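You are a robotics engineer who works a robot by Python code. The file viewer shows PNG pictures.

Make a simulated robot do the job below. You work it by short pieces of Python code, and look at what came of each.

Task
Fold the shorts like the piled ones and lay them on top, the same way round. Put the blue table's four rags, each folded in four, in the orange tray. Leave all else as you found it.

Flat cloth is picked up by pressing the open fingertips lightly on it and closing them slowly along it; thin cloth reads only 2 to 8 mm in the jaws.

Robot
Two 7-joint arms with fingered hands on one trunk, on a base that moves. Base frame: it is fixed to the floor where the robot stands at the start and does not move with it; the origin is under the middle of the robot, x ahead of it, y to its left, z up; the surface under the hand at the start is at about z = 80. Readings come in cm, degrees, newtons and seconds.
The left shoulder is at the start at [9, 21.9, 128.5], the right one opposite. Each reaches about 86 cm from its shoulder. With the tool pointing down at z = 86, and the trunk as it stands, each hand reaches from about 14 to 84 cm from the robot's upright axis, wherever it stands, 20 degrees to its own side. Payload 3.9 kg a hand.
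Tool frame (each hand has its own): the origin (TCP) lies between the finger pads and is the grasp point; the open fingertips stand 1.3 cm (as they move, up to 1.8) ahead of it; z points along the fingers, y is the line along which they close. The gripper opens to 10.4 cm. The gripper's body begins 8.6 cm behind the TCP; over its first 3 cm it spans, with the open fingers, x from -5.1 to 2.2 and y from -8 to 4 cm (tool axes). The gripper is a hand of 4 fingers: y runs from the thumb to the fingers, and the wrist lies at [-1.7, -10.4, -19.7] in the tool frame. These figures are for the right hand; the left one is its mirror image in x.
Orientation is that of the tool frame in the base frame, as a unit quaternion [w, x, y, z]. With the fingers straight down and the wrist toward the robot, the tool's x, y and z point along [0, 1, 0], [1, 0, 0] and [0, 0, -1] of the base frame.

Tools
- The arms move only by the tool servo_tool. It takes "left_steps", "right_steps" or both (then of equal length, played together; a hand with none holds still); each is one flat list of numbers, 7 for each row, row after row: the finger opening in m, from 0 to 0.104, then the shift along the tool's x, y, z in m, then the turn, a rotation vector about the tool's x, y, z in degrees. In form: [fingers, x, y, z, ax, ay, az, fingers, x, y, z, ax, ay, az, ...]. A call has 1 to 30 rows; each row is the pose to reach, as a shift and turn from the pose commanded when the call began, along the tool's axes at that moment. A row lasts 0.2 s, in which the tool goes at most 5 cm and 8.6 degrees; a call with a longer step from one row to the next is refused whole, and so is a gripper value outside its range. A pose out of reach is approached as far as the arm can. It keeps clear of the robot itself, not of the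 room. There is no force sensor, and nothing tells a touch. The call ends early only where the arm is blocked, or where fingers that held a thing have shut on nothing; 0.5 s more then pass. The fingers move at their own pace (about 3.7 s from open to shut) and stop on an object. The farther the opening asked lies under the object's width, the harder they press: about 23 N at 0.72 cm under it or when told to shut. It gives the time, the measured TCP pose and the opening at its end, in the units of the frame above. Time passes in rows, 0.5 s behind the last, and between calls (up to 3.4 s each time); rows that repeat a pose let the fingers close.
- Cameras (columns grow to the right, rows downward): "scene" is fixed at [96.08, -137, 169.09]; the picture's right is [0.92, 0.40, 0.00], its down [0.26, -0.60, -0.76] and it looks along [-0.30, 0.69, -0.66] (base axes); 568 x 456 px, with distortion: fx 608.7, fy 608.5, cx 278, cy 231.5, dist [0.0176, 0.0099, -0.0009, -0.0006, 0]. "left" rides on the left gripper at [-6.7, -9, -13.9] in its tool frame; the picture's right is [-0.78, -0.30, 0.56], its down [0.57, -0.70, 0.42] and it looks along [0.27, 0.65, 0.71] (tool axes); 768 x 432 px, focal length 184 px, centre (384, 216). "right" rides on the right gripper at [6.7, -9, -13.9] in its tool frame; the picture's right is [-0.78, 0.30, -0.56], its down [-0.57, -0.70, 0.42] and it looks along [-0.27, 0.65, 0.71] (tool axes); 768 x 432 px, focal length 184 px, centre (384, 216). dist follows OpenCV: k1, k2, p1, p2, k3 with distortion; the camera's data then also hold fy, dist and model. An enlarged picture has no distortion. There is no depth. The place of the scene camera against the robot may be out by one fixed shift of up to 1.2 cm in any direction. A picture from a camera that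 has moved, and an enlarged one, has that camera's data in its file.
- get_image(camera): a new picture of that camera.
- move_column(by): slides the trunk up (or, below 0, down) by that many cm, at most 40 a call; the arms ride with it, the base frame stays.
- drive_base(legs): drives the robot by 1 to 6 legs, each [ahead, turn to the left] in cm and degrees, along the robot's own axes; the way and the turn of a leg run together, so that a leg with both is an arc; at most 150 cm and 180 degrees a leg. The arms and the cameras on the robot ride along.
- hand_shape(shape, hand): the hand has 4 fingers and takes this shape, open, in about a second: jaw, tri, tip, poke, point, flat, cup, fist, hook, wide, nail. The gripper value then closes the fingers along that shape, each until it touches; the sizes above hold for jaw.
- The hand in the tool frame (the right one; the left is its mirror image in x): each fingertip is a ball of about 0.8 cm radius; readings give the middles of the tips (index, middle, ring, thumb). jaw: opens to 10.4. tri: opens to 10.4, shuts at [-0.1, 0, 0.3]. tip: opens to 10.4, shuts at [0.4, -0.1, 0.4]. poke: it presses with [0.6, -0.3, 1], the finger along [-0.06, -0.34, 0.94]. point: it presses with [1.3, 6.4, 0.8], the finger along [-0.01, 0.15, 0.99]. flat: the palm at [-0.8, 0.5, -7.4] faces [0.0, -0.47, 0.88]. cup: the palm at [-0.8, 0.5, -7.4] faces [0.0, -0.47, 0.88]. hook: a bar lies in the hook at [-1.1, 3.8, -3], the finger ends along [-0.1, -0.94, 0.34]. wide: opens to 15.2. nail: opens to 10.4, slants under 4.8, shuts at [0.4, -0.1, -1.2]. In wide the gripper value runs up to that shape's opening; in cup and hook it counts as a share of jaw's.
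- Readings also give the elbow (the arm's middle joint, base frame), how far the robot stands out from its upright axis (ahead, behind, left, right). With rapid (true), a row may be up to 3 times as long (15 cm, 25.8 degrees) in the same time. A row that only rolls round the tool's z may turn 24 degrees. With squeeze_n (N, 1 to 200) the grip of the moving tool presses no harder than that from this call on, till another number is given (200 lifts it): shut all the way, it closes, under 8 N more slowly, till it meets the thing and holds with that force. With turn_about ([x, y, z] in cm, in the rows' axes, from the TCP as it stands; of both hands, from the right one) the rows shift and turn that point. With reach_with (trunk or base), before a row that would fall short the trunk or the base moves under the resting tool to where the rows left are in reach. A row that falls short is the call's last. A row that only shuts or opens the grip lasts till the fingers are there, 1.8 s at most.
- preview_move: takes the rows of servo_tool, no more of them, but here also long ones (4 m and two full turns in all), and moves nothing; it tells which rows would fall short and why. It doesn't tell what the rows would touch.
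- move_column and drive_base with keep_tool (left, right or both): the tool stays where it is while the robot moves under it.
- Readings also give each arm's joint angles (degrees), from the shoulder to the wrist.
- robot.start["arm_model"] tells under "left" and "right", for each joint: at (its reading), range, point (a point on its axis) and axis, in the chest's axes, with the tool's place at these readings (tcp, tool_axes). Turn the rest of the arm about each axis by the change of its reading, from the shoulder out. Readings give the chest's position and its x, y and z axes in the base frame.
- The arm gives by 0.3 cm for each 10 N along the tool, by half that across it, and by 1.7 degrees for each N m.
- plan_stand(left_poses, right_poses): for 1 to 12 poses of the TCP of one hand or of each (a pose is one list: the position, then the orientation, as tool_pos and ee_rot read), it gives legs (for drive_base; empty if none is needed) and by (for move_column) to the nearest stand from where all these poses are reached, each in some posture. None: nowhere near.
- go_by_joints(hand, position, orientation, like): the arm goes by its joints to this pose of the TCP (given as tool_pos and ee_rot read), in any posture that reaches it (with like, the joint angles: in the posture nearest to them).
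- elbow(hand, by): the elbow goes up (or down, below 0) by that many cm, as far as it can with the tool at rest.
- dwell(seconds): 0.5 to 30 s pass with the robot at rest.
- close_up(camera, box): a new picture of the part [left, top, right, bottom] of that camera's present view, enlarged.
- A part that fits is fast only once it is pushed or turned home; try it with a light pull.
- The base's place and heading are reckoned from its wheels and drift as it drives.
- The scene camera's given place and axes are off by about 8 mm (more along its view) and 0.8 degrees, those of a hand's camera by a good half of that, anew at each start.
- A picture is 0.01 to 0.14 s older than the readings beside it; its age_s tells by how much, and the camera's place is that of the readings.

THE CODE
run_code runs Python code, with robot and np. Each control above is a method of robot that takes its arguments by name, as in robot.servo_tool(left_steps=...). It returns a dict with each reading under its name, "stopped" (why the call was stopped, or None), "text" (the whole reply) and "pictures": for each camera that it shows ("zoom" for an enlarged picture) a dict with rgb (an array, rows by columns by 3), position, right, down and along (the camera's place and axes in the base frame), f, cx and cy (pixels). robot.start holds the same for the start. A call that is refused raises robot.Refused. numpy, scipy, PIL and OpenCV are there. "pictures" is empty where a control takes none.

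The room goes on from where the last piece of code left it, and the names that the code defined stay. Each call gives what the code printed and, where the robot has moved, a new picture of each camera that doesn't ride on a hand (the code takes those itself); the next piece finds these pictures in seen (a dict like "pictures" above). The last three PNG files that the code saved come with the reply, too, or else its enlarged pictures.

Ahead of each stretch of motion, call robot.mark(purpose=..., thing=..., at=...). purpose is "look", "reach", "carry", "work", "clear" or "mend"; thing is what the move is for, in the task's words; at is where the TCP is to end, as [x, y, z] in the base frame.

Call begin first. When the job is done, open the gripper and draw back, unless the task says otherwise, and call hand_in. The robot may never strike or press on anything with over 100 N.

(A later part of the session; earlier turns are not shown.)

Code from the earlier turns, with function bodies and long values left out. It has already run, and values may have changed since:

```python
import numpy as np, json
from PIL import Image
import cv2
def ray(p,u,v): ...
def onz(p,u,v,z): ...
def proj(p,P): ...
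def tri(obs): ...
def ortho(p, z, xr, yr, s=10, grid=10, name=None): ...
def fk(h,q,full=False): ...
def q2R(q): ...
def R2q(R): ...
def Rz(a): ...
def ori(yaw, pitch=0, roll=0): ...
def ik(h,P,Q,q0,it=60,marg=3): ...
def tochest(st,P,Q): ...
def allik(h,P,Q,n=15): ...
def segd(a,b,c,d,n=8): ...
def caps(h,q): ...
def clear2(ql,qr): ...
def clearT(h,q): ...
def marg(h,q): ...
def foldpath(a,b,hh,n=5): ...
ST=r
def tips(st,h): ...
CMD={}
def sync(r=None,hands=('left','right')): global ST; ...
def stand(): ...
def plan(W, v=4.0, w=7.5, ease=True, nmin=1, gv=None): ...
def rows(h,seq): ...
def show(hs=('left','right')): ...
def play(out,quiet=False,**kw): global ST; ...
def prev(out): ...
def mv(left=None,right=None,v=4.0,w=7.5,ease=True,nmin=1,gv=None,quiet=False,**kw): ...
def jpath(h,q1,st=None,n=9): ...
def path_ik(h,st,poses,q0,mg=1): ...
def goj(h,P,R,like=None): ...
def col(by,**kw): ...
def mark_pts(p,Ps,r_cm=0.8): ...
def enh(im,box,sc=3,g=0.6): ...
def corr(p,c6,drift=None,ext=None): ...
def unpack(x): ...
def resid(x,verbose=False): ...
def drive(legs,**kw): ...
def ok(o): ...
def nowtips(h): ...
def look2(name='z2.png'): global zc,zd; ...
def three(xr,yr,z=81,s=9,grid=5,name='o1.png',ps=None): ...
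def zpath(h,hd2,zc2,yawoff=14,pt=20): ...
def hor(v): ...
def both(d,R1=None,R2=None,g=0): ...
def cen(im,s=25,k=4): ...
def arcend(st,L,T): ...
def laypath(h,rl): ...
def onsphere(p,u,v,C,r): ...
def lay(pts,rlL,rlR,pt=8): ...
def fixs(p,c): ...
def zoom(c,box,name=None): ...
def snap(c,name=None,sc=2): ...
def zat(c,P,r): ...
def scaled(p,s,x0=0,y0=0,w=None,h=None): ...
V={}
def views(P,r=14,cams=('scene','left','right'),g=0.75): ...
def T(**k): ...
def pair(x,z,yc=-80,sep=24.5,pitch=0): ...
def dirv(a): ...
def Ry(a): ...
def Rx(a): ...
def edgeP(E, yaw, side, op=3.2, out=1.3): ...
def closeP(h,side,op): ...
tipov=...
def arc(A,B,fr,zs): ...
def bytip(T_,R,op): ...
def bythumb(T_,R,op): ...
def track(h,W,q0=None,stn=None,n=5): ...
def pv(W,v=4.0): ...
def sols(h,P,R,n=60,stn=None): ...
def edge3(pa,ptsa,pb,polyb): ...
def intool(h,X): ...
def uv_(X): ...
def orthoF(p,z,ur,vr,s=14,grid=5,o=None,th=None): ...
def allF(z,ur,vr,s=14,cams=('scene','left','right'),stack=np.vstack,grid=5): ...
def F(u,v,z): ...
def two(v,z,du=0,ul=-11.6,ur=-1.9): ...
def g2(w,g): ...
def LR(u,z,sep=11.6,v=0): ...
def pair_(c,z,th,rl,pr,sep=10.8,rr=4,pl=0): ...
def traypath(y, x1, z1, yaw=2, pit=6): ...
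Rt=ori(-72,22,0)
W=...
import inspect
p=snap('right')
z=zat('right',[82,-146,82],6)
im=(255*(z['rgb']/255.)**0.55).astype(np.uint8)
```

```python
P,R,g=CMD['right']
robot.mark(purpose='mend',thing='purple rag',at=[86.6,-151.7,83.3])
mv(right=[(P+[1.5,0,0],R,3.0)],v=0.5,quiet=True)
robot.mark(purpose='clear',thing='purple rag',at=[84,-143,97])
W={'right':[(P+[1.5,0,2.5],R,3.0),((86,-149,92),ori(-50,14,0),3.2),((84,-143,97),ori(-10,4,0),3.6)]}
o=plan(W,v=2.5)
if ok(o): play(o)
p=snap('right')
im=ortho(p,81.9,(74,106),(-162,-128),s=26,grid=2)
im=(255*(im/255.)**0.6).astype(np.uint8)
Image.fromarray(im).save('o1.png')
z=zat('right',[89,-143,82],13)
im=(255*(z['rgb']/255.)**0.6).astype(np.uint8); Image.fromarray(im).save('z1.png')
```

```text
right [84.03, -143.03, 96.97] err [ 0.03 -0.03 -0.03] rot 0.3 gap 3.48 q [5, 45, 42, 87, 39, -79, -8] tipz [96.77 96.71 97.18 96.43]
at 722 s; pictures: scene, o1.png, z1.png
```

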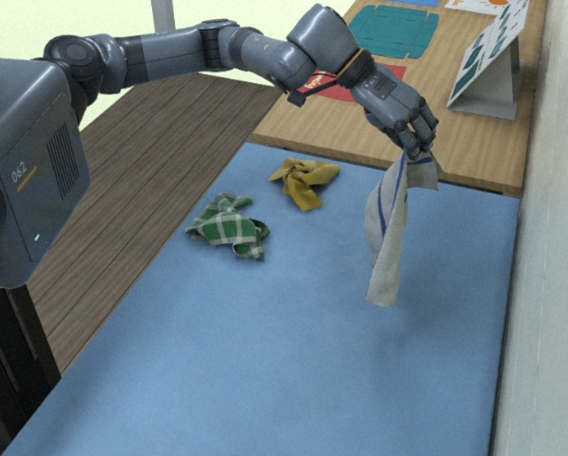

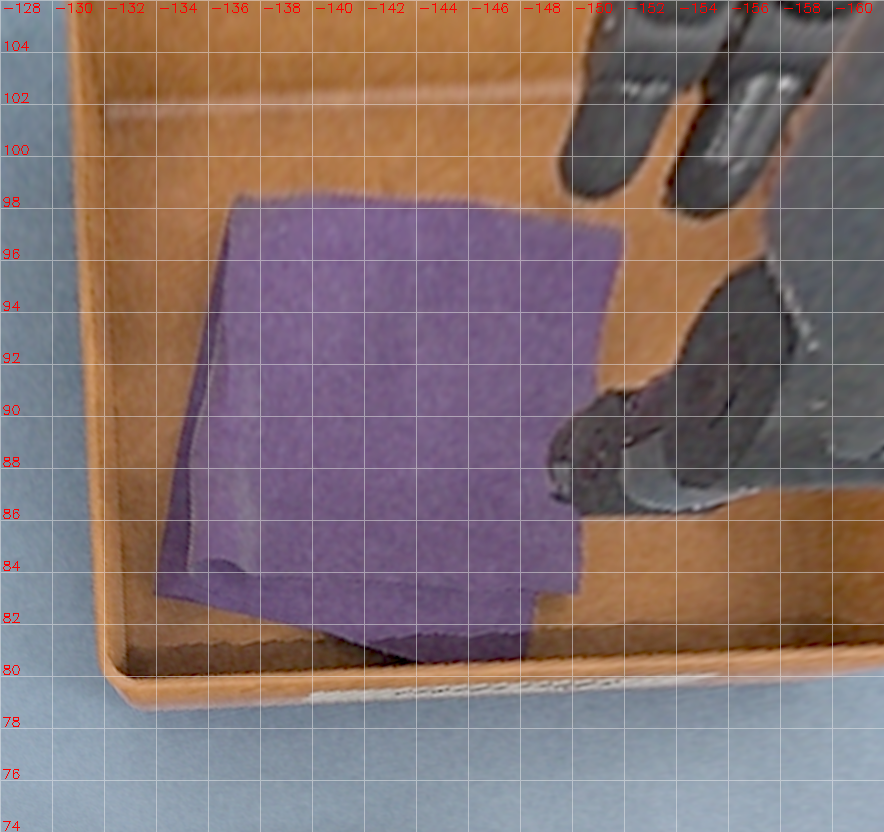

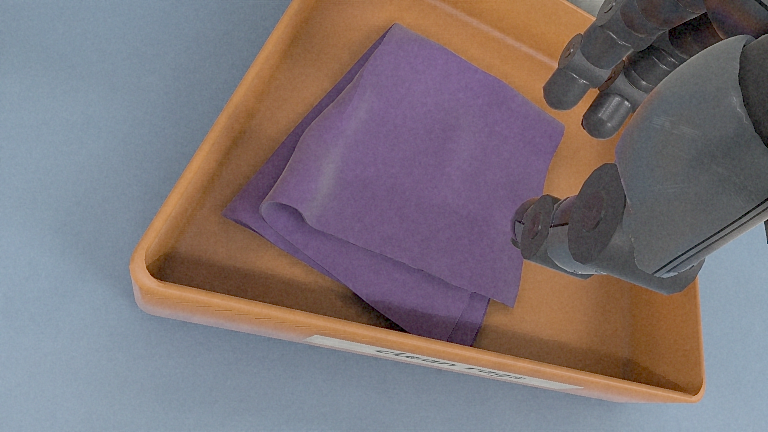

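```python
pA=p
robot.mark(purpose='mend',thing='purple rag',at=[86.5,-150.5,90])
W={'right':[((86.5,-150.5,90),ori(-92,4,0),3.0)]}
o=plan(W,v=2.5)
if ok(o): play(o)
p=snap('right')
im=ortho(p,81.9,(74,106),(-162,-128),s=26,grid=2)
im=(255*(im/255.)**0.6).astype(np.uint8)
Image.fromarray(im).save('o1.png')
z=zat('right',[84,-146,82],7)
im=(255*(z['rgb']/255.)**0.55).astype(np.uint8); Image.fromarray(im).save('z1.png'); zB=z
```

```text
right [86.6, -150.55, 89.92] err [ 0.1  -0.05 -0.08] rot 0.2 gap 3.0 q [32, 46, 26, 41, -17, -78, 72] tipz [89.71 89.62 90.04 89.45]
at 725 s; pictures: scene, o1.png, z1.png
```

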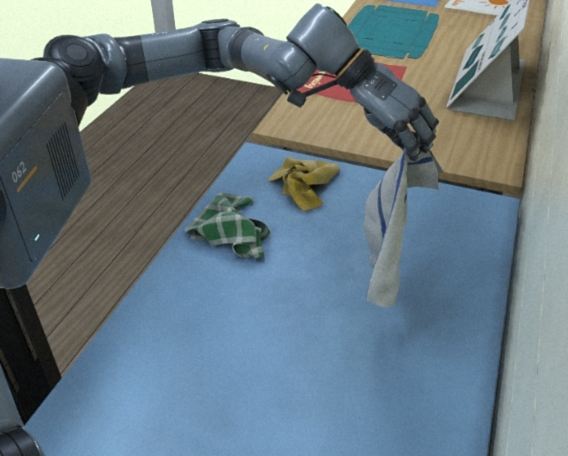

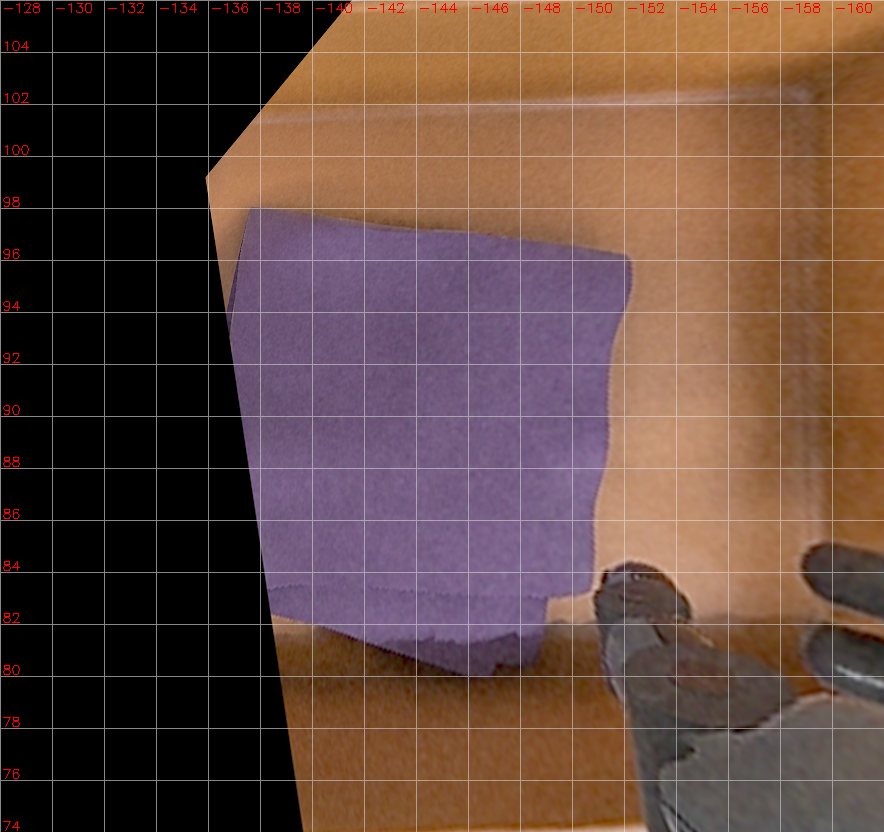

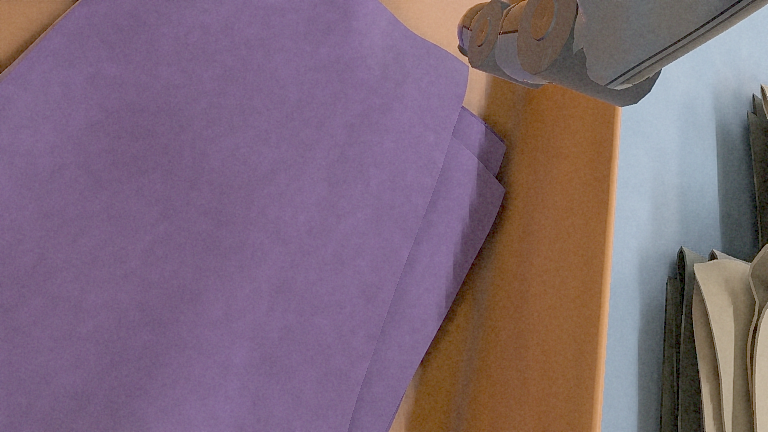

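```python
R=ori(-90,6,0)
robot.mark(purpose='mend',thing='purple rag',at=[88.5,-153.3,82.8])
T0=np.array([85.7,-149.0,82.25])
W={'right':[bythumb(T0+[0,0,2.0],R,2.4),bythumb(T0,R,2.4)]}
o=plan(W,v=1.5)
if ok(o): play(o)
print(tips(ST,'right').round(2))
mv(right=[bythumb(T0+[3.0,-1.8,0],R,2.4)],v=0.5)
p=snap('right')
im=ortho(p,81.9,(74,106),(-162,-128),s=26,grid=2)
im=(255*(im/255.)**0.6).astype(np.uint8)
Image.fromarray(im).save('o1.png')
z=zat('right',[87,-149,82],6)
im=(255*(z['rgb']/255.)**0.55).astype(np.uint8); Image.fromarray(im).save('z1.png'); zB=z
print(tips(ST,'right').round(2))
```

```text
right [85.8, -150.92, 82.91] err [0.1  0.04 0.15] rot 0.2 gap 2.56 q [29, 43, 23, 34, -18, -68, 78] tipz [82.77 82.66 83.14 82.4 ]
[[  86.77 -152.93   82.77]
 [  84.73 -152.95   82.66]
 [  82.75 -152.88   83.14]
 [  85.83 -148.9    82.4 ]]
right [88.22, -152.42, 82.8] err [-0.48  0.34  0.04] rot 0.3 gap 2.48 q [51, 60, -106, 20, 90, -52, 95] tipz [82.68 82.55 83.03 82.28]
[[  89.19 -154.44   82.68]
 [  87.15 -154.45   82.55]
 [  85.17 -154.37   83.03]
 [  88.26 -150.4    82.28]]
at 732 s; pictures: scene, o1.png, z1.png
```

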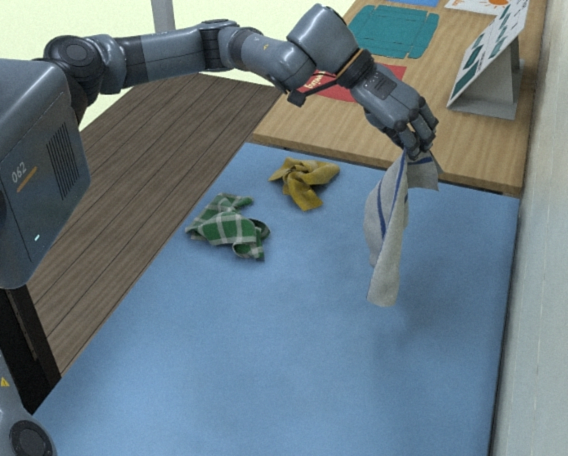

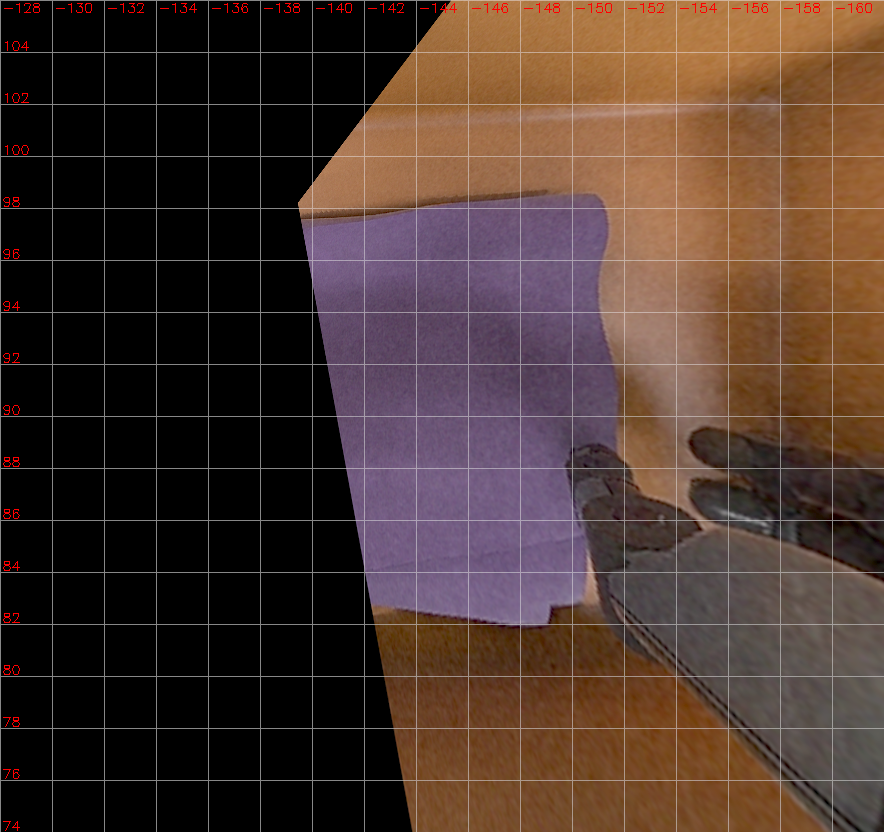

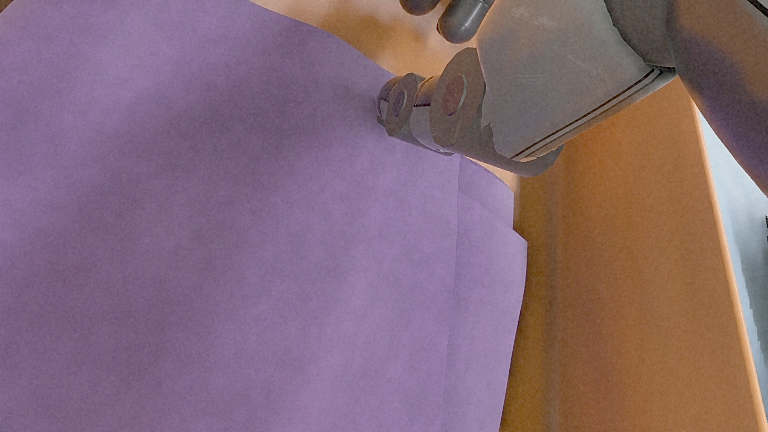

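```python
Tn=np.array([88.3,-150.4,82.25])
R=ori(-88,-1.5,7)
W={'right':[bythumb(Tn,R,2.4)]}
o=plan(W,v=0.6,w=3)
if ok(o):
    play(o)
    print(tips(ST,'right').round(2))
    mv(right=closeP('right',1,2.4),v=0.25,gv=0.4,ease=False)
    print(tips(ST,'right').round(2))
    P,R,_=CMD['right']
    mv(right=[(P+[0,0.3,2.5],R,0)],v=0.6)
    z=zat('right',[87,-149,83],6)
    im=(255*(z['rgb']/255.)**0.55).astype(np.uint8); Image.fromarray(im).save('z1.png'); zB=z
    p=snap('right')
    im=ortho(p,81.9,(74,106),(-162,-128),s=26,grid=2)
    im=(255*(im/255.)**0.6).astype(np.uint8)
    Image.fromarray(im).save('o1.png')
```

```text
right [87.84, -152.06, 82.5] err [-0.49  0.35  0.  ] rot 0.3 gap 2.48 q [53, 76, -106, 44, 87, -42, 104] tipz [82.23 81.85 82.09 82.26]
[[  88.92 -154.     82.23]
 [  86.91 -154.07   81.85]
 [  84.89 -154.13   82.09]
 [  87.83 -149.99   82.26]]
right [87.8, -151.12, 82.49] err [-0.5   0.29 -0.01] rot 0.3 gap 0.0 q [54, 78, -106, 49, 84, -42, 108] tipz [82.07 81.88 82.16 82.13]
[[  88.59 -151.73   82.07]
 [  86.79 -151.39   81.88]
 [  84.87 -151.21   82.16]
 [  87.87 -150.53   82.13]]
right [87.74, -150.72, 85.01] err [-0.56  0.39  0.01] rot 0.4 gap 0.0 q [57, 83, -106, 56, 81, -45, 109] tipz [84.66 84.55 84.63 84.79]
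at 739 s; pictures: scene, z1.png, o1.png
```

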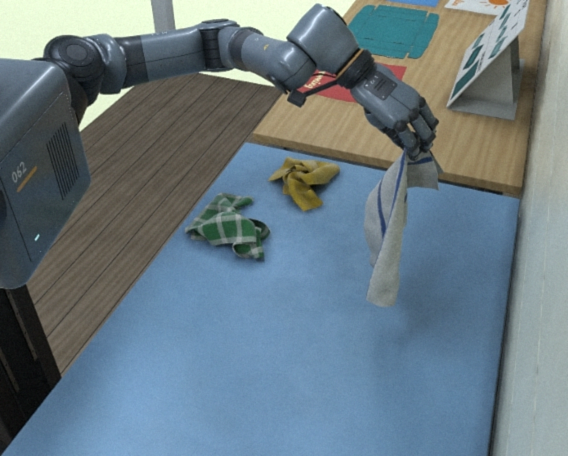

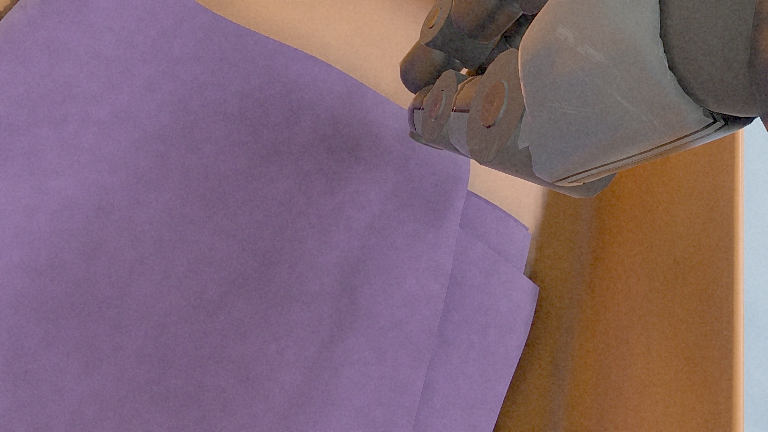

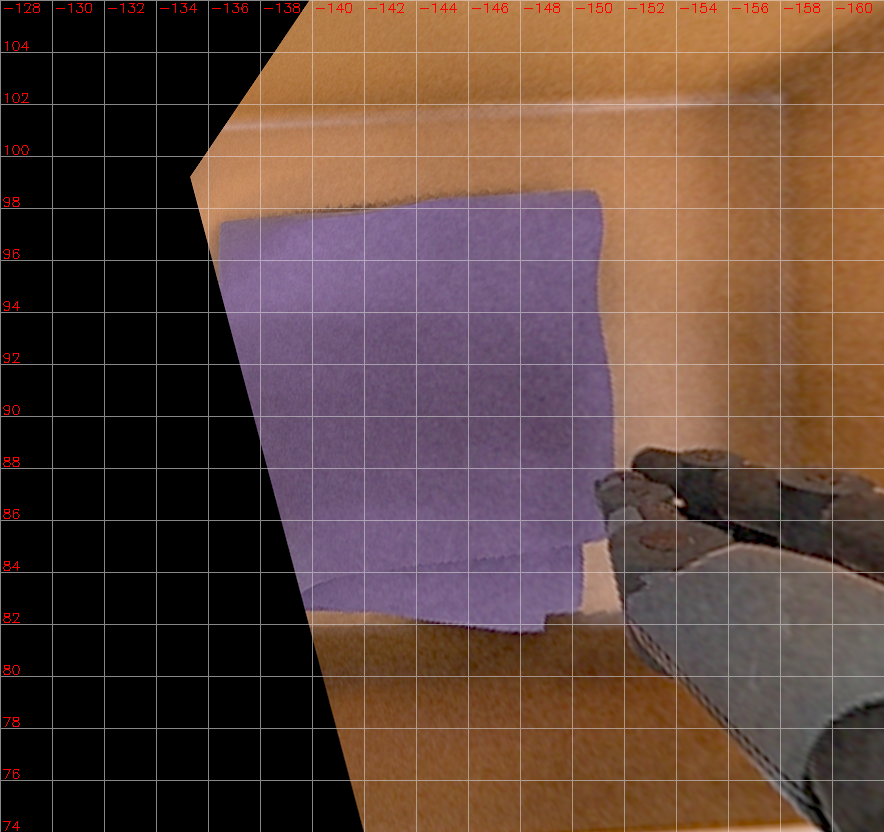

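```python
sync(ST,['right'])
R=ori(-90,-2,4)
Tn=np.array([87.7,-149.1,81.95])
robot.mark(purpose='mend',thing='purple rag',at=[87.7,-151.5,82.2])
W={'right':[bythumb(Tn+[0,0,2.2],R,3.2),bythumb(Tn,R,3.2)]}
o=plan(W,v=0.7,w=3,gv=0.6)
if ok(o):
    play(o)
    print(tips(ST,'right').round(2))
    z=zat('right',[87,-149,83],6)
    im=(255*(z['rgb']/255.)**0.55).astype(np.uint8); Image.fromarray(im).save('z1.png'); zB=z
```

```text
right [87.69, -151.57, 82.3] err [ 0.01 -0.06  0.13] rot 0.2 gap 2.84 q [52, 71, -102, 36, 90, -48, 98] tipz [81.91 81.72 82.03 82.05]
[[  88.68 -154.01   81.91]
 [  86.66 -153.92   81.72]
 [  84.49 -154.01   82.03]
 [  87.72 -149.19   82.05]]
at 742 s; pictures: scene, z1.png
```

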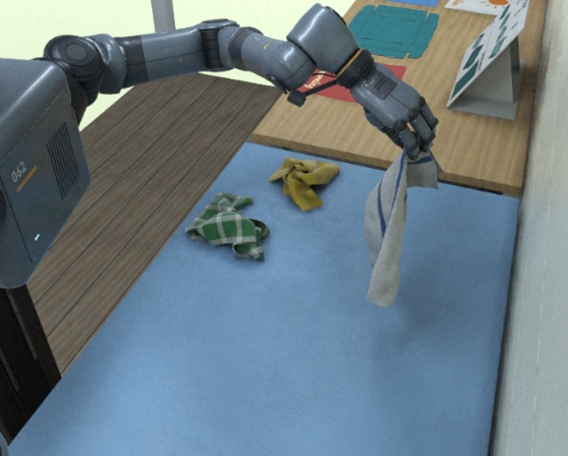

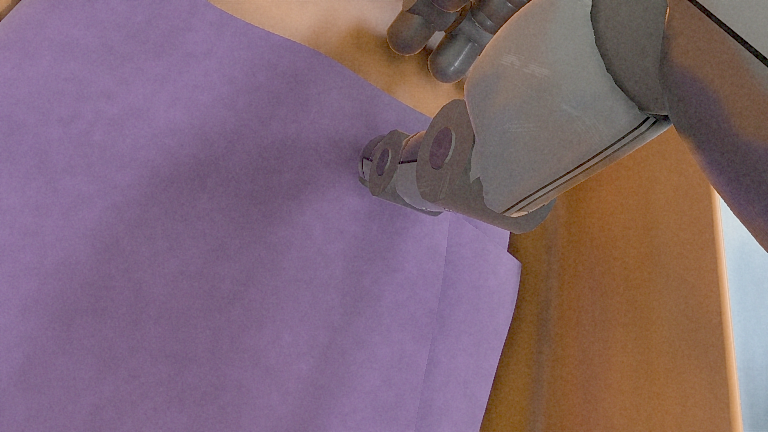

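```python
P,R,_=CMD['right']
W=closeP('right',1,3.1)
W[0]=(W[0][0]+[0,0,-0.12],None,0)
mv(right=W,v=0.25,gv=0.4,ease=False)
print(tips(ST,'right').round(2))
P,R,_=CMD['right']
if ST['right_finger_gap']>0.05:
    mv(right=[(P+[0,0.3,2.7],R,0)],v=0.6)
z=zat('right',[87,-149,83],6)
im=(255*(z['rgb']/255.)**0.55).astype(np.uint8); Image.fromarray(im).save('z1.png'); zB=z
p=snap('right')
im=ortho(p,81.7,(74,106),(-162,-128),s=26,grid=2)
im=(255*(im/255.)**0.6).astype(np.uint8)
Image.fromarray(im).save('o1.png')
```

```text
right [87.65, -150.31, 82.36] err [-0.03 -0.15  0.31] rot 0.3 gap 0.0 q [54, 75, -104, 44, 86, -48, 104] tipz [81.9  81.78 82.14 82.14]
[[  88.44 -150.78   81.9 ]
 [  86.6  -150.8    81.78]
 [  84.75 -150.39   82.14]
 [  87.56 -150.05   82.14]]
at 745 s; pictures: scene, z1.png, o1.png
```

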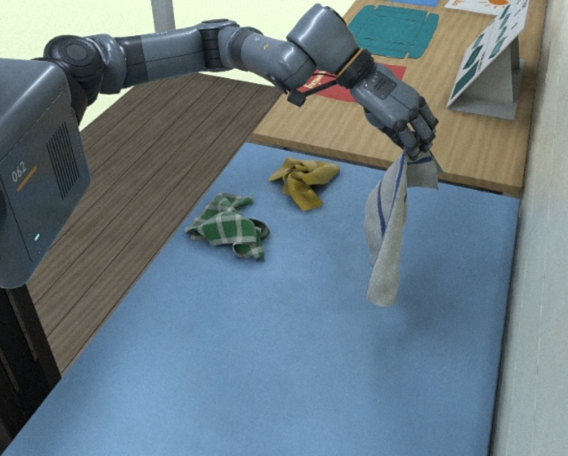

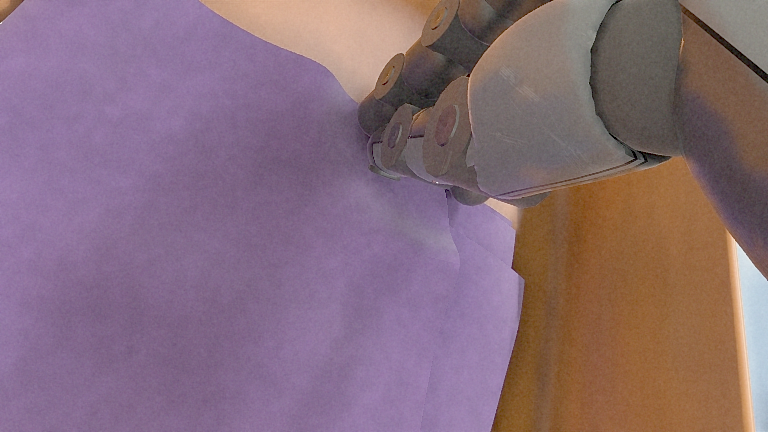

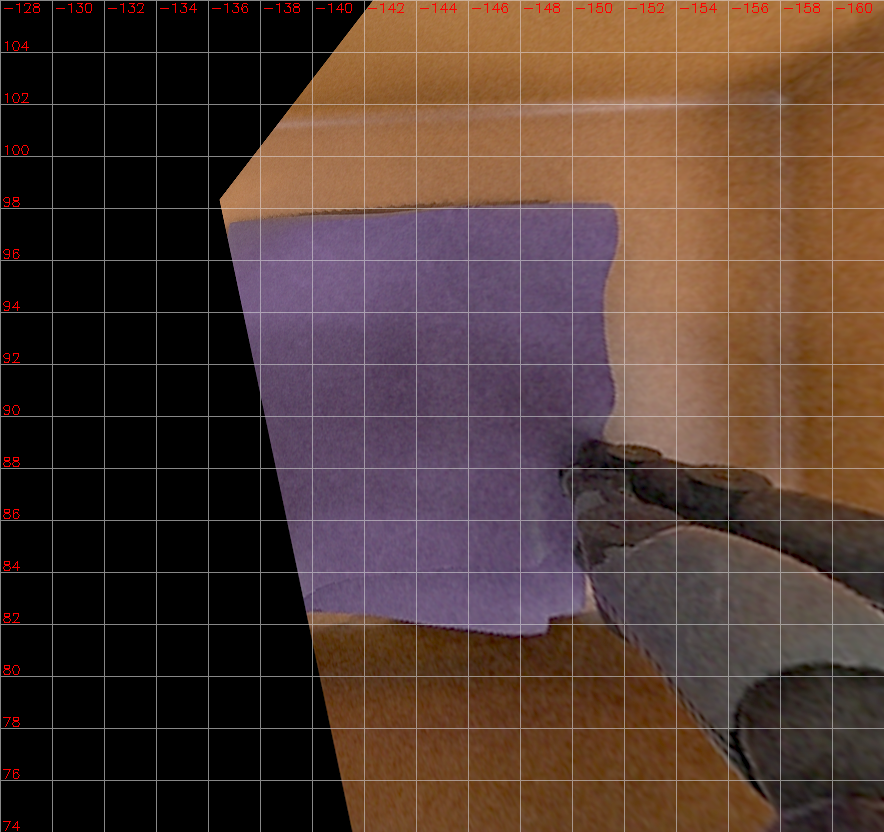

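```python
P,R,_=CMD['right']
robot.mark(purpose='mend',thing='purple rag',at=[86,-150.5,89])
W={'right':[(P+[0,0,2.5],R,0),((86.5,-150.5,90),ori(-30,0,0),3.8)]}
track('right',W['right'])
o=plan(W,v=2.0)
if ok(o): play(o)
z=zat('right',[86,-148,82],7)
im=(255*(z['rgb']/255.)**0.55).astype(np.uint8); Image.fromarray(im).save('z1.png'); zB=z
p=snap('right')
im=ortho(p,81.7,(74,106),(-162,-128),s=26,grid=2)
im=(255*(im/255.)**0.6).astype(np.uint8)
Image.fromarray(im).save('o1.png')
```

```text
right [  88. -150.   85.] [ 43  78 -78  48  71 -56 103] 0.0
right [  86. -150.   90.] [ 28  98 -65  66  93 -26  34] 0.0
right [86.61, -150.6, 89.96] err [ 0.11 -0.1  -0.04] rot 0.4 gap 3.64 q [53, 98, -96, 66, 101, -22, 32] tipz [89.53 89.5  89.88 89.64]
at 748 s; pictures: scene, z1.png, o1.png
```

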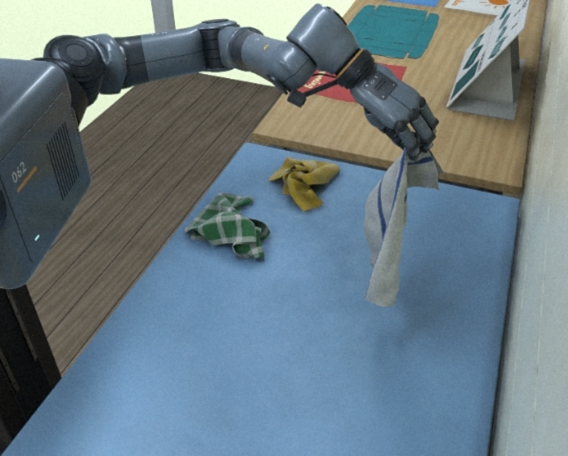

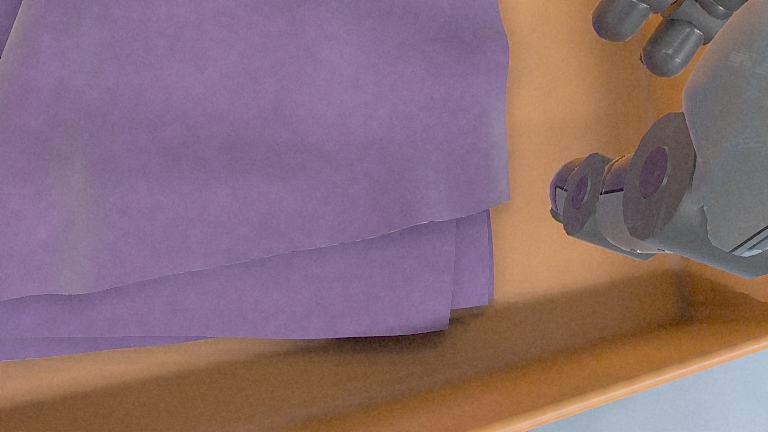

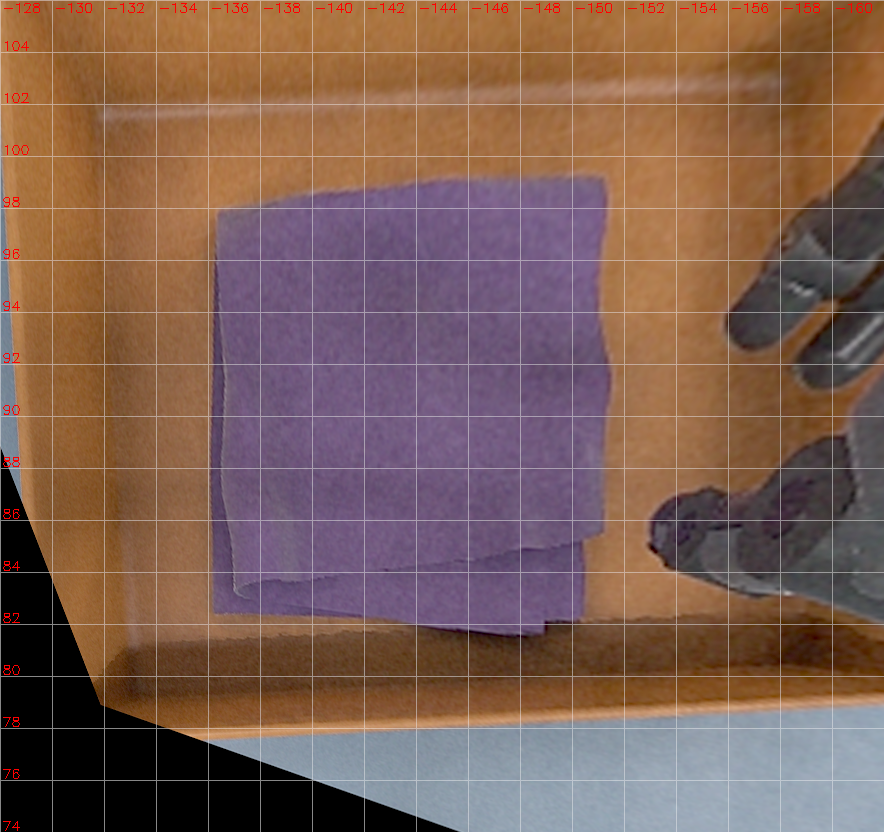

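```python
robot.mark(purpose='reach',thing='white rag',at=[78,-88,107])
W={'left':[((78,-57,117),ori(-60,5,35),0),((74,-60,117),ori(-88,0,40),0)],
   'right':[((85,-147,98),ori(-22,0,0),3.8),((78,-130,106),ori(-5,0,15),3.8)]}
track('left',W['left']); track('right',W['right'])
o=plan(W,v=3.0,w=5)
print(len(o['left']))
if ok(o):
    play(o)
    goj('right',(78,-88,107),ori(15,0,72),like=[10,35,-45,125,-25,-50,135])
    views([77,-63,104],r=17,cams=('scene','left','right'))
```

```text
left [ 78. -57. 117.] [ 60  72 -39 120  78 -56 -22] 0.0
left [ 74. -60. 117.] [ 54  72 -28 121 102 -60 -58] 0.0
right [  85. -147.   98.] [ 44 112 -77  82 101 -28  26] 0.0
right [  78. -130.  106.] [ 66 136 -84 115 120 -34  11] 0.0
15
left [73.93, -60.15, 117.05] err [-0.07 -0.15  0.05] rot 0.4 gap 0.72 q [54, 72, -27, 121, 102, -60, -58] tipz [116.26 117.43 119.05 117.  ]
right [78.18, -130.04, 106.02] err [ 0.18 -0.04  0.02] rot 0.5 gap 3.68 q [70, 135, -87, 114, 118, -36, 12] tipz [105.82 105.27 105.11 105.75]
right [78.0, -88.06, 106.98] err [0. 0. 0.] rot 0.0 gap 3.68 q [18, 94, -44, 122, 27, 16, 126] tipz [107.66 105.77 103.97 106.85]
at 755 s; pictures: scene, vs.png, vl.png, vr.png
```

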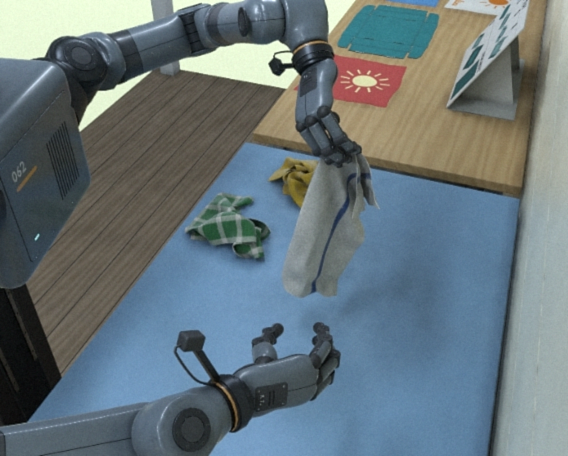

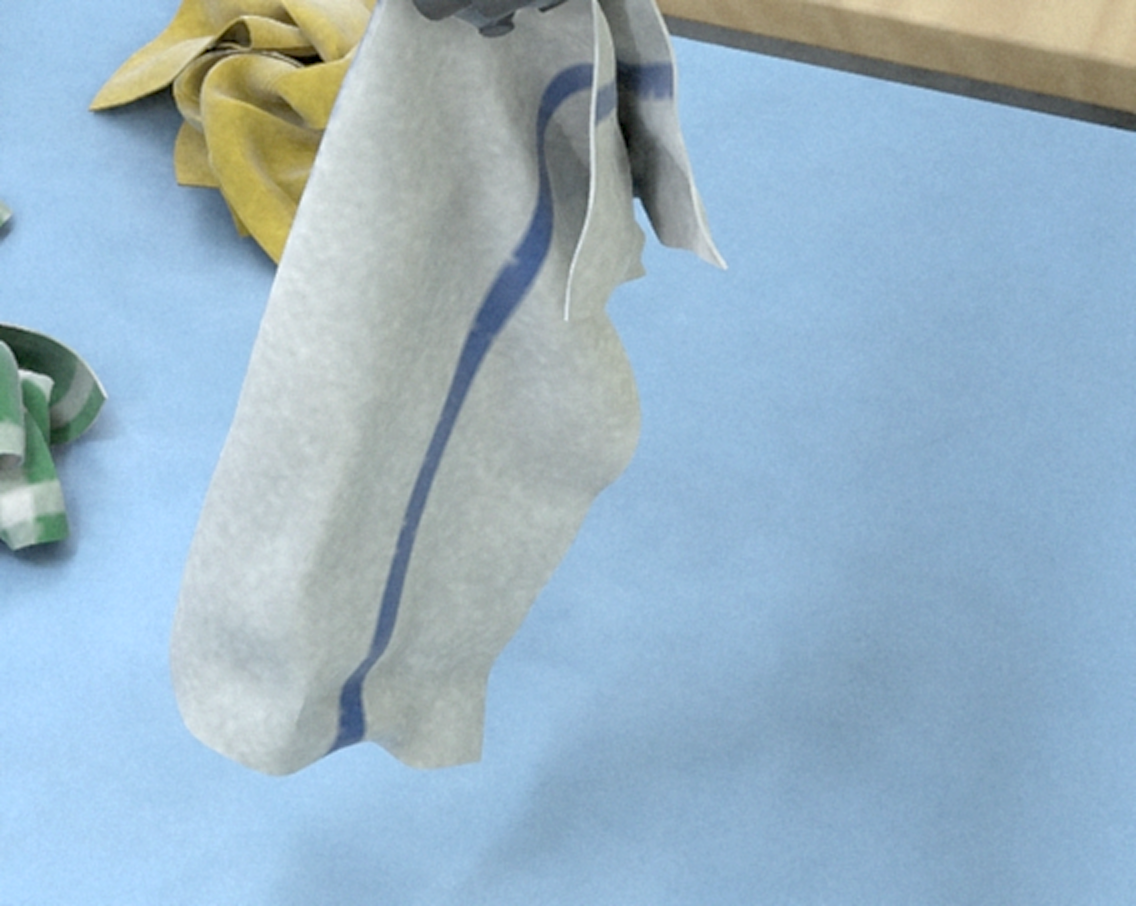

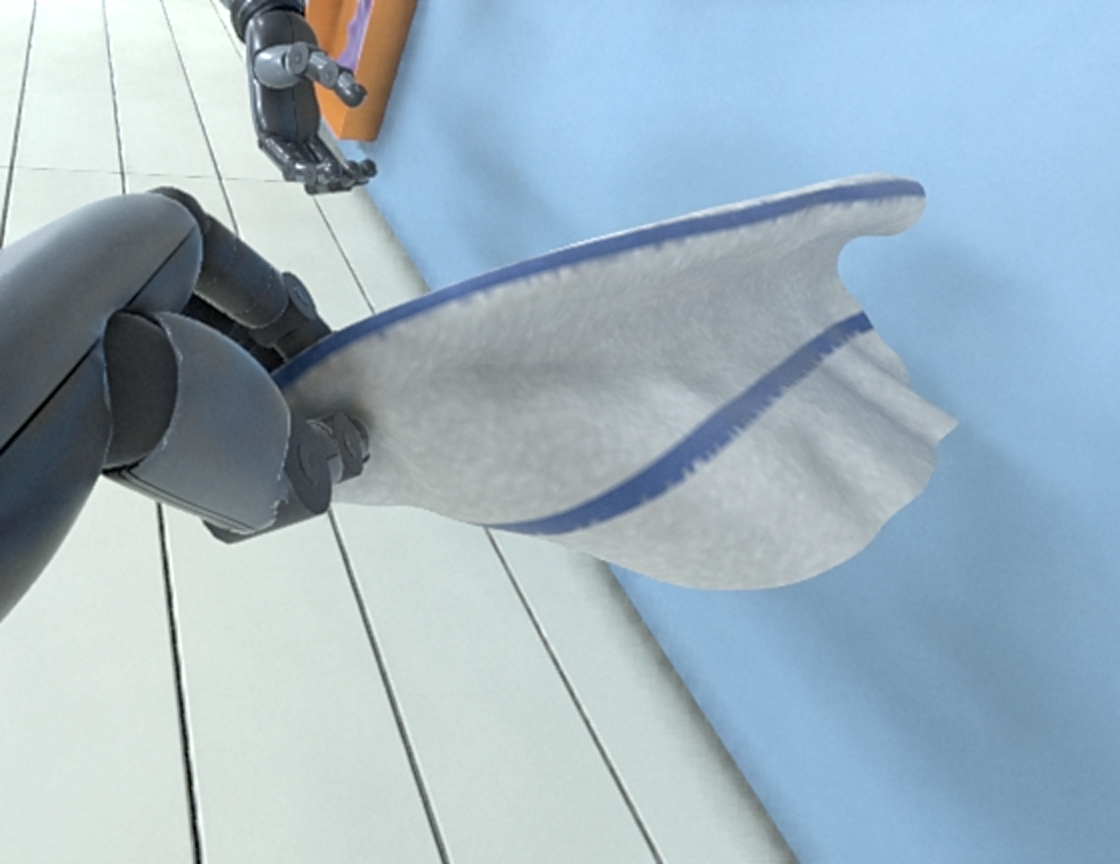

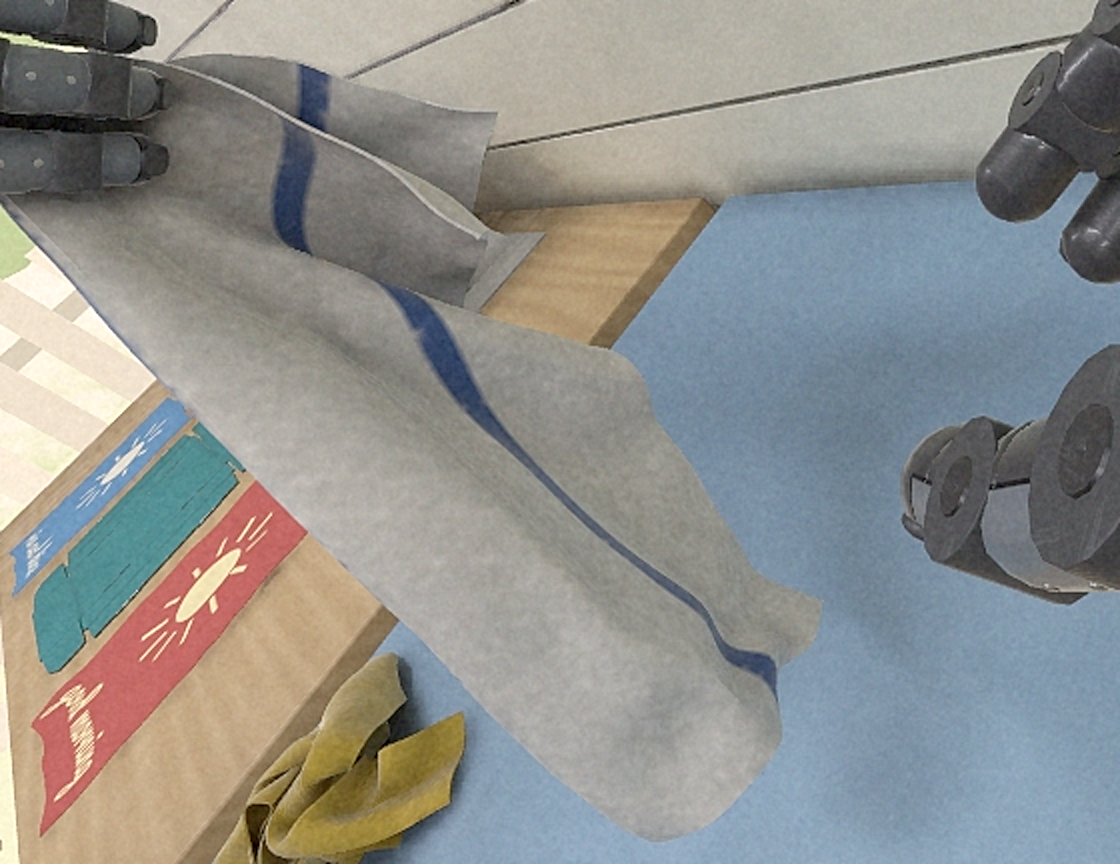

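```python
T(s=(567,320),r=(485,238)); T(s=(726,268),r=(497,113))
print('stripe'); T(s=(593,105),r=(300,131)); T(s=(673,80),r=(315,68))
print('long edge'); T(s=(662,243),r=(478,205)); T(s=(645,275),r=(466,303))
print('bottom'); T(s=(481,760),r=(822,600)); T(s=(345,745),r=(776,680),l=None) if False else T(s=(345,745),r=(776,680))
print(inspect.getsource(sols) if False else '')
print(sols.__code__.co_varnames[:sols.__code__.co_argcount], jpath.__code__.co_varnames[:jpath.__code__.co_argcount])
```

```text
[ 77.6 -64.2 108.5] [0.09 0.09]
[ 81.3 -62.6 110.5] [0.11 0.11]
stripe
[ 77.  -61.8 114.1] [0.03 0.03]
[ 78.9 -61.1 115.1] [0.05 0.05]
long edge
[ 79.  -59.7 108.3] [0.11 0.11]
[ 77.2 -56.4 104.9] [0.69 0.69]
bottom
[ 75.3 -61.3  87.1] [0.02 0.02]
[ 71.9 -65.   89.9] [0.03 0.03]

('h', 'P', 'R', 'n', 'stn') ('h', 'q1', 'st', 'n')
at 755 s; pictures: none, as the robot has not moved
```

```python
T(s=(512,262),r=(416,335)); T(s=(462,372),r=(478,410))
mid=np.array([78.4,-61.35,110.4]); Rp=ori(25,20,62); print(Rp.round(2))
Wr=[(mid-8*Rp[:,2],Rp,5.2),(mid,Rp,5.2),((78,-57,111.5),ori(60,20,35),0),((76.4,-52,112.5),ori(90,22,4),0),((76.4,-59,112.5),ori(90,22,4),0),((76.4,-70,107.5),ori(90,22,4),0),((76.4,-81,99),ori(90,20,4),0),((76.4,-92,89.5),ori(90,15,4),0),((76.4,-80,92.5),ori(90,0,4),0),((76.4,-65,83.6),ori(90,-15,4),0)]
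track('right',Wr)
Wl=[((70,-56,114),ori(-80,0,45),0),((66,-52,112.5),ori(-70,0,50),0),((66,-70,107.5),ori(-70,0,50),0),((66,-92,89.5),ori(-70,-15,45),0),((66,-80,92.5),ori(-40,0,30),0),((66,-65,83.6),ori(0,10,0),0)]
track('left',Wl)
print([ (j['range']) for j in robot.start['arm_model']['right']['joints']] if 'joints' in robot.start['arm_model']['right'] else robot.start['arm_model']['right'])
```

```text
[ 74.6 -60.2 106.8] [0.1 0.1]
[ 73.8 -62.2 104.1] [0.23 0.23]
[[-0.47  0.85 -0.23]
 [ 0.3   0.4   0.87]
 [ 0.83  0.34 -0.44]]
right [ 80. -68. 114.] [ 55  65 -61 113  35  -5 101] 0.0
right [ 78. -61. 110.] [ 47  46 -54 108  33 -16  90] 0.0
right [ 78. -57. 112.] [ 110   43 -120   88   45   24  101] 0.0
right [ 76. -52. 112.] [ 108   34 -111   72    9   29  105] 0.0
right [ 76. -59. 112.] [ 102   48 -103   82   -7   30  111] 0.0
right [ 76. -70. 108.] [ 89  65 -96  96 -17  32 107] 0.0
right [ 76. -81.  99.] [ 68  77 -87 100 -22  37  96] 0.0
right [ 76. -92.  90.] [ 50  82 -80  95 -25  43  84] 0.0
right [ 76. -80.  92.] [ 74  65 -91  90 -51  42 124] 0.0
right [ 76. -65.  84.] [ 81  24 -99  52 -59  49 139] 0.0
left [ 70. -56. 114.] [ 31  82 -13 134  94 -49 -54] 0.0
left [ 66. -52. 112.] [-45 105  49 141  85 -23 -41] 0.0
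left [ 66. -70. 108.] [-40 144  36 141  -3 -24  64] 4.7
left [ 66. -92.  90.] [-63 144  51 141  12 -22  38] 22.9
left [ 66. -80.  92.] [-63 144  48 141   8 -30  78] 20.6
left [ 66. -65.  84.] [-63 144  27 130 -13 -27 138] 11.6
{'at': [4.68, 146.65, -45.99, 144.05, -17.51, -10.07, 144.27], 'range': [[-66.0, 170.0], [-23.0, 147.0], [-147.0, 147.0], [2.0, 144.0], [-164.0, 164.0], [-115.0, 115.0], [-172.0, 172.0]], 'point': [[6.98, -15.34, 0.01], [7.15, -22.29, 0.02], [6.7, -27.06, 7.25], [7.84, -39.94, 23.1], [14.71, -41.19, 14.21], [28.63, -33.83, -3.87], [31.92, -33.82, -8.28]], 'axis': [[0.0, -0.9553, 0.2956], [-0.9967, -0.0241, -0.0781], [-0.052, -0.5502, 0.8334], [0.673, 0.5972, 0.4363], [0.4752, 0.1029, -0.8738], [0.4714, 0.8088, 0.3516], [0.5978, 0.0001, -0.8016]], 'slides': [False, False, False, False, False, False, False], 'tcp': [38.98, -32.13, -23.58], 'tool_axes': [[0.0039, 1.0, 0.003], [1.0, -0.0039, -0.005], [-0.005, 0.0031, -1.0]]}
at 755 s; pictures: none, as the robot has not moved
```

```python
robot.mark(purpose='reach',thing='white rag',at=mid.tolist())
W={'right':[((80,-76,112.5),ori(22,14,66),5.0),(mid-6*Rp[:,2],Rp,5.3)]}
o=plan(W,v=3.0,w=6)
if ok(o):
    play(o)
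    views([78,-62,110],r=8,cams=('scene','right'))
```

```text
right [79.75, -66.48, 113.1] err [-0.02  0.08  0.05] rot 0.4 gap 5.2 q [57, 62, -65, 109, 13, -3, 122] tipz [114.87 113.16 111.54 111.74]
at 758 s; pictures: scene, vs.png, vr.png
```

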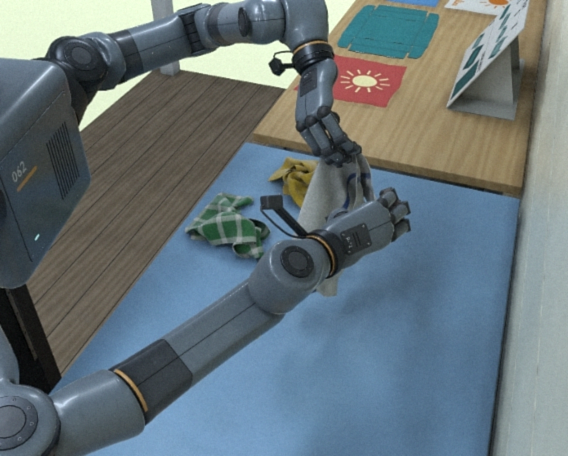

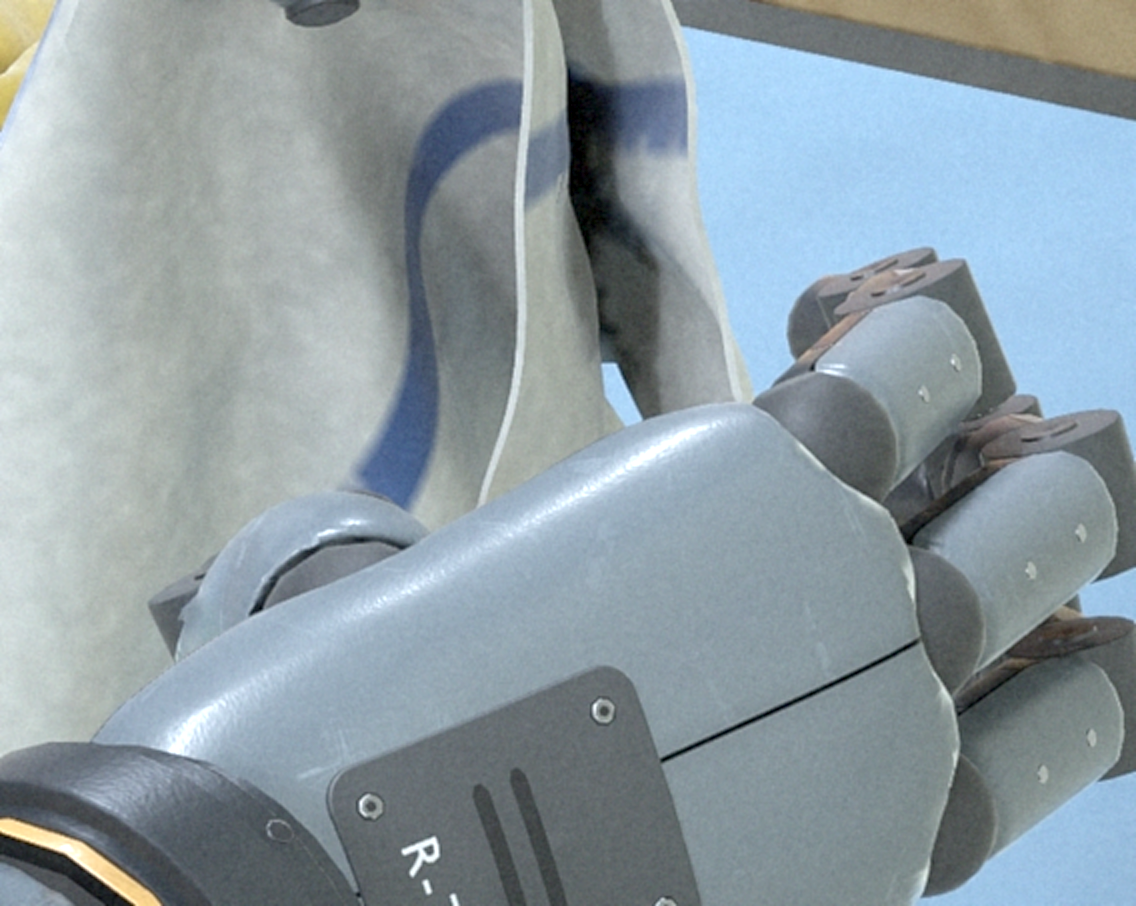

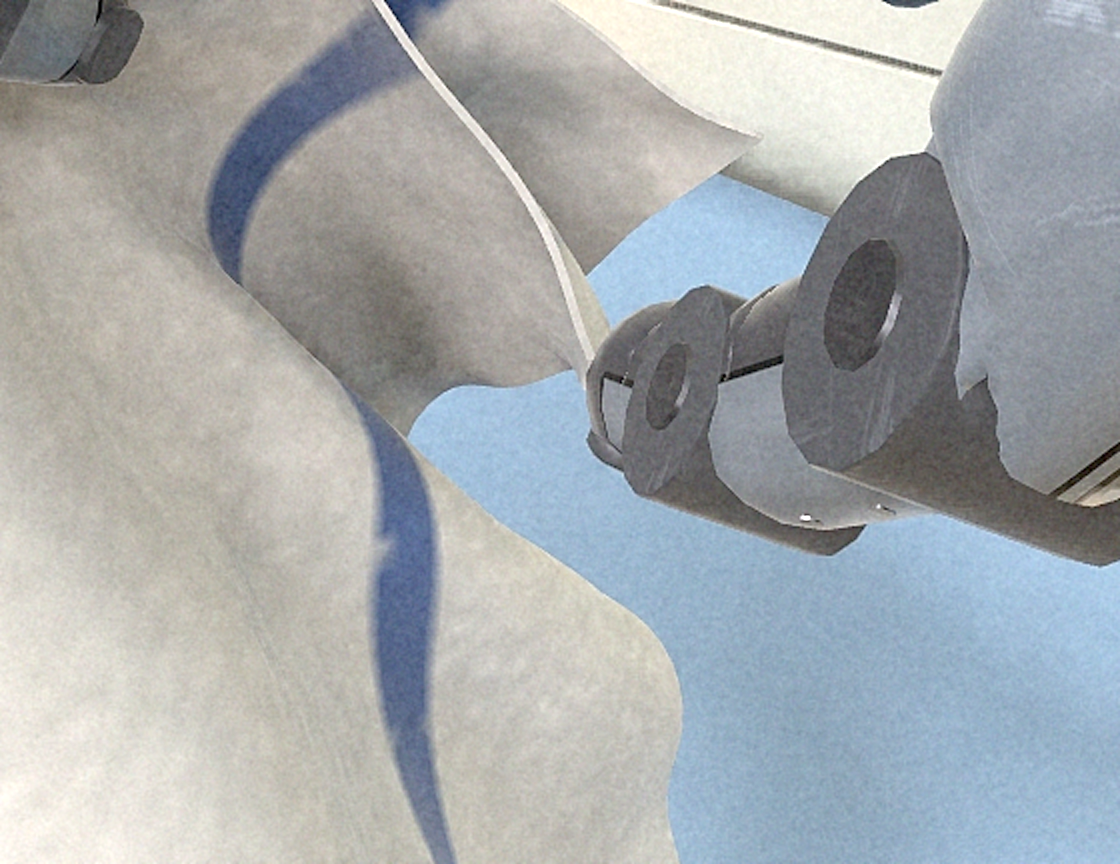

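```python
def mark_pts(p,pts,cols=None,rad=None):
    im=np.ascontiguousarray(p['rgb']).copy()
    for i,X in enumerate(pts):
        u,v=proj(p,np.array(X,float)); d=(np.array(X)-p['position'])@p['along']
        r=int(p['f']*(rad[i] if rad else 0.15)/d)
        cv2.circle(im,(int(u),int(v)),max(r,3),(cols[i] if cols else (255,0,0)),2)
    return im
def tipsat(P,R,op,h='right'):
    s=1 if h=='right' else -1
    f=op/10.4
    L=np.array([[s*(0.7+0.5*f),0.8+op/2,0.38],[s*-1.1,0.8+op/2,0.4],[s*(-3-0.5*f),0.8+op/2,0],[0,-0.8-op/2,0.3]])
    return np.array(P)+L@R.T
ca=np.array([77.6,-64.2,108.5]); cb=np.array([81.3,-62.6,110.5])
pts=[ca,cb]+list(tipsat(mid,Rp,5.3))+[mid]
cols=[(255,0,0)]*2+[(0,200,0)]*4+[(255,0,255)]; rad=[.15,.15,.8,.8,.8,.8,.15]
z=zat('right',mid,8)
Image.fromarray(mark_pts(z,pts,cols,rad)).save('z1.png')
print(intool('right',ca).round(2),intool('right',cb).round(2))
for (u,v),c in [((588,385),ca),((762,137),cb)]:
    o_,d_=ray(V['r'],u,v); t=(c-o_)@d_; print((o_+t*d_).round(2))
```

```text
[-2.05 -2.46  4.55] [-1.66  2.01  4.21]
[ 77.44 -63.37 109.59]
[ 81.53 -62.59 110.71]
at 758 s; pictures: z1.png
```

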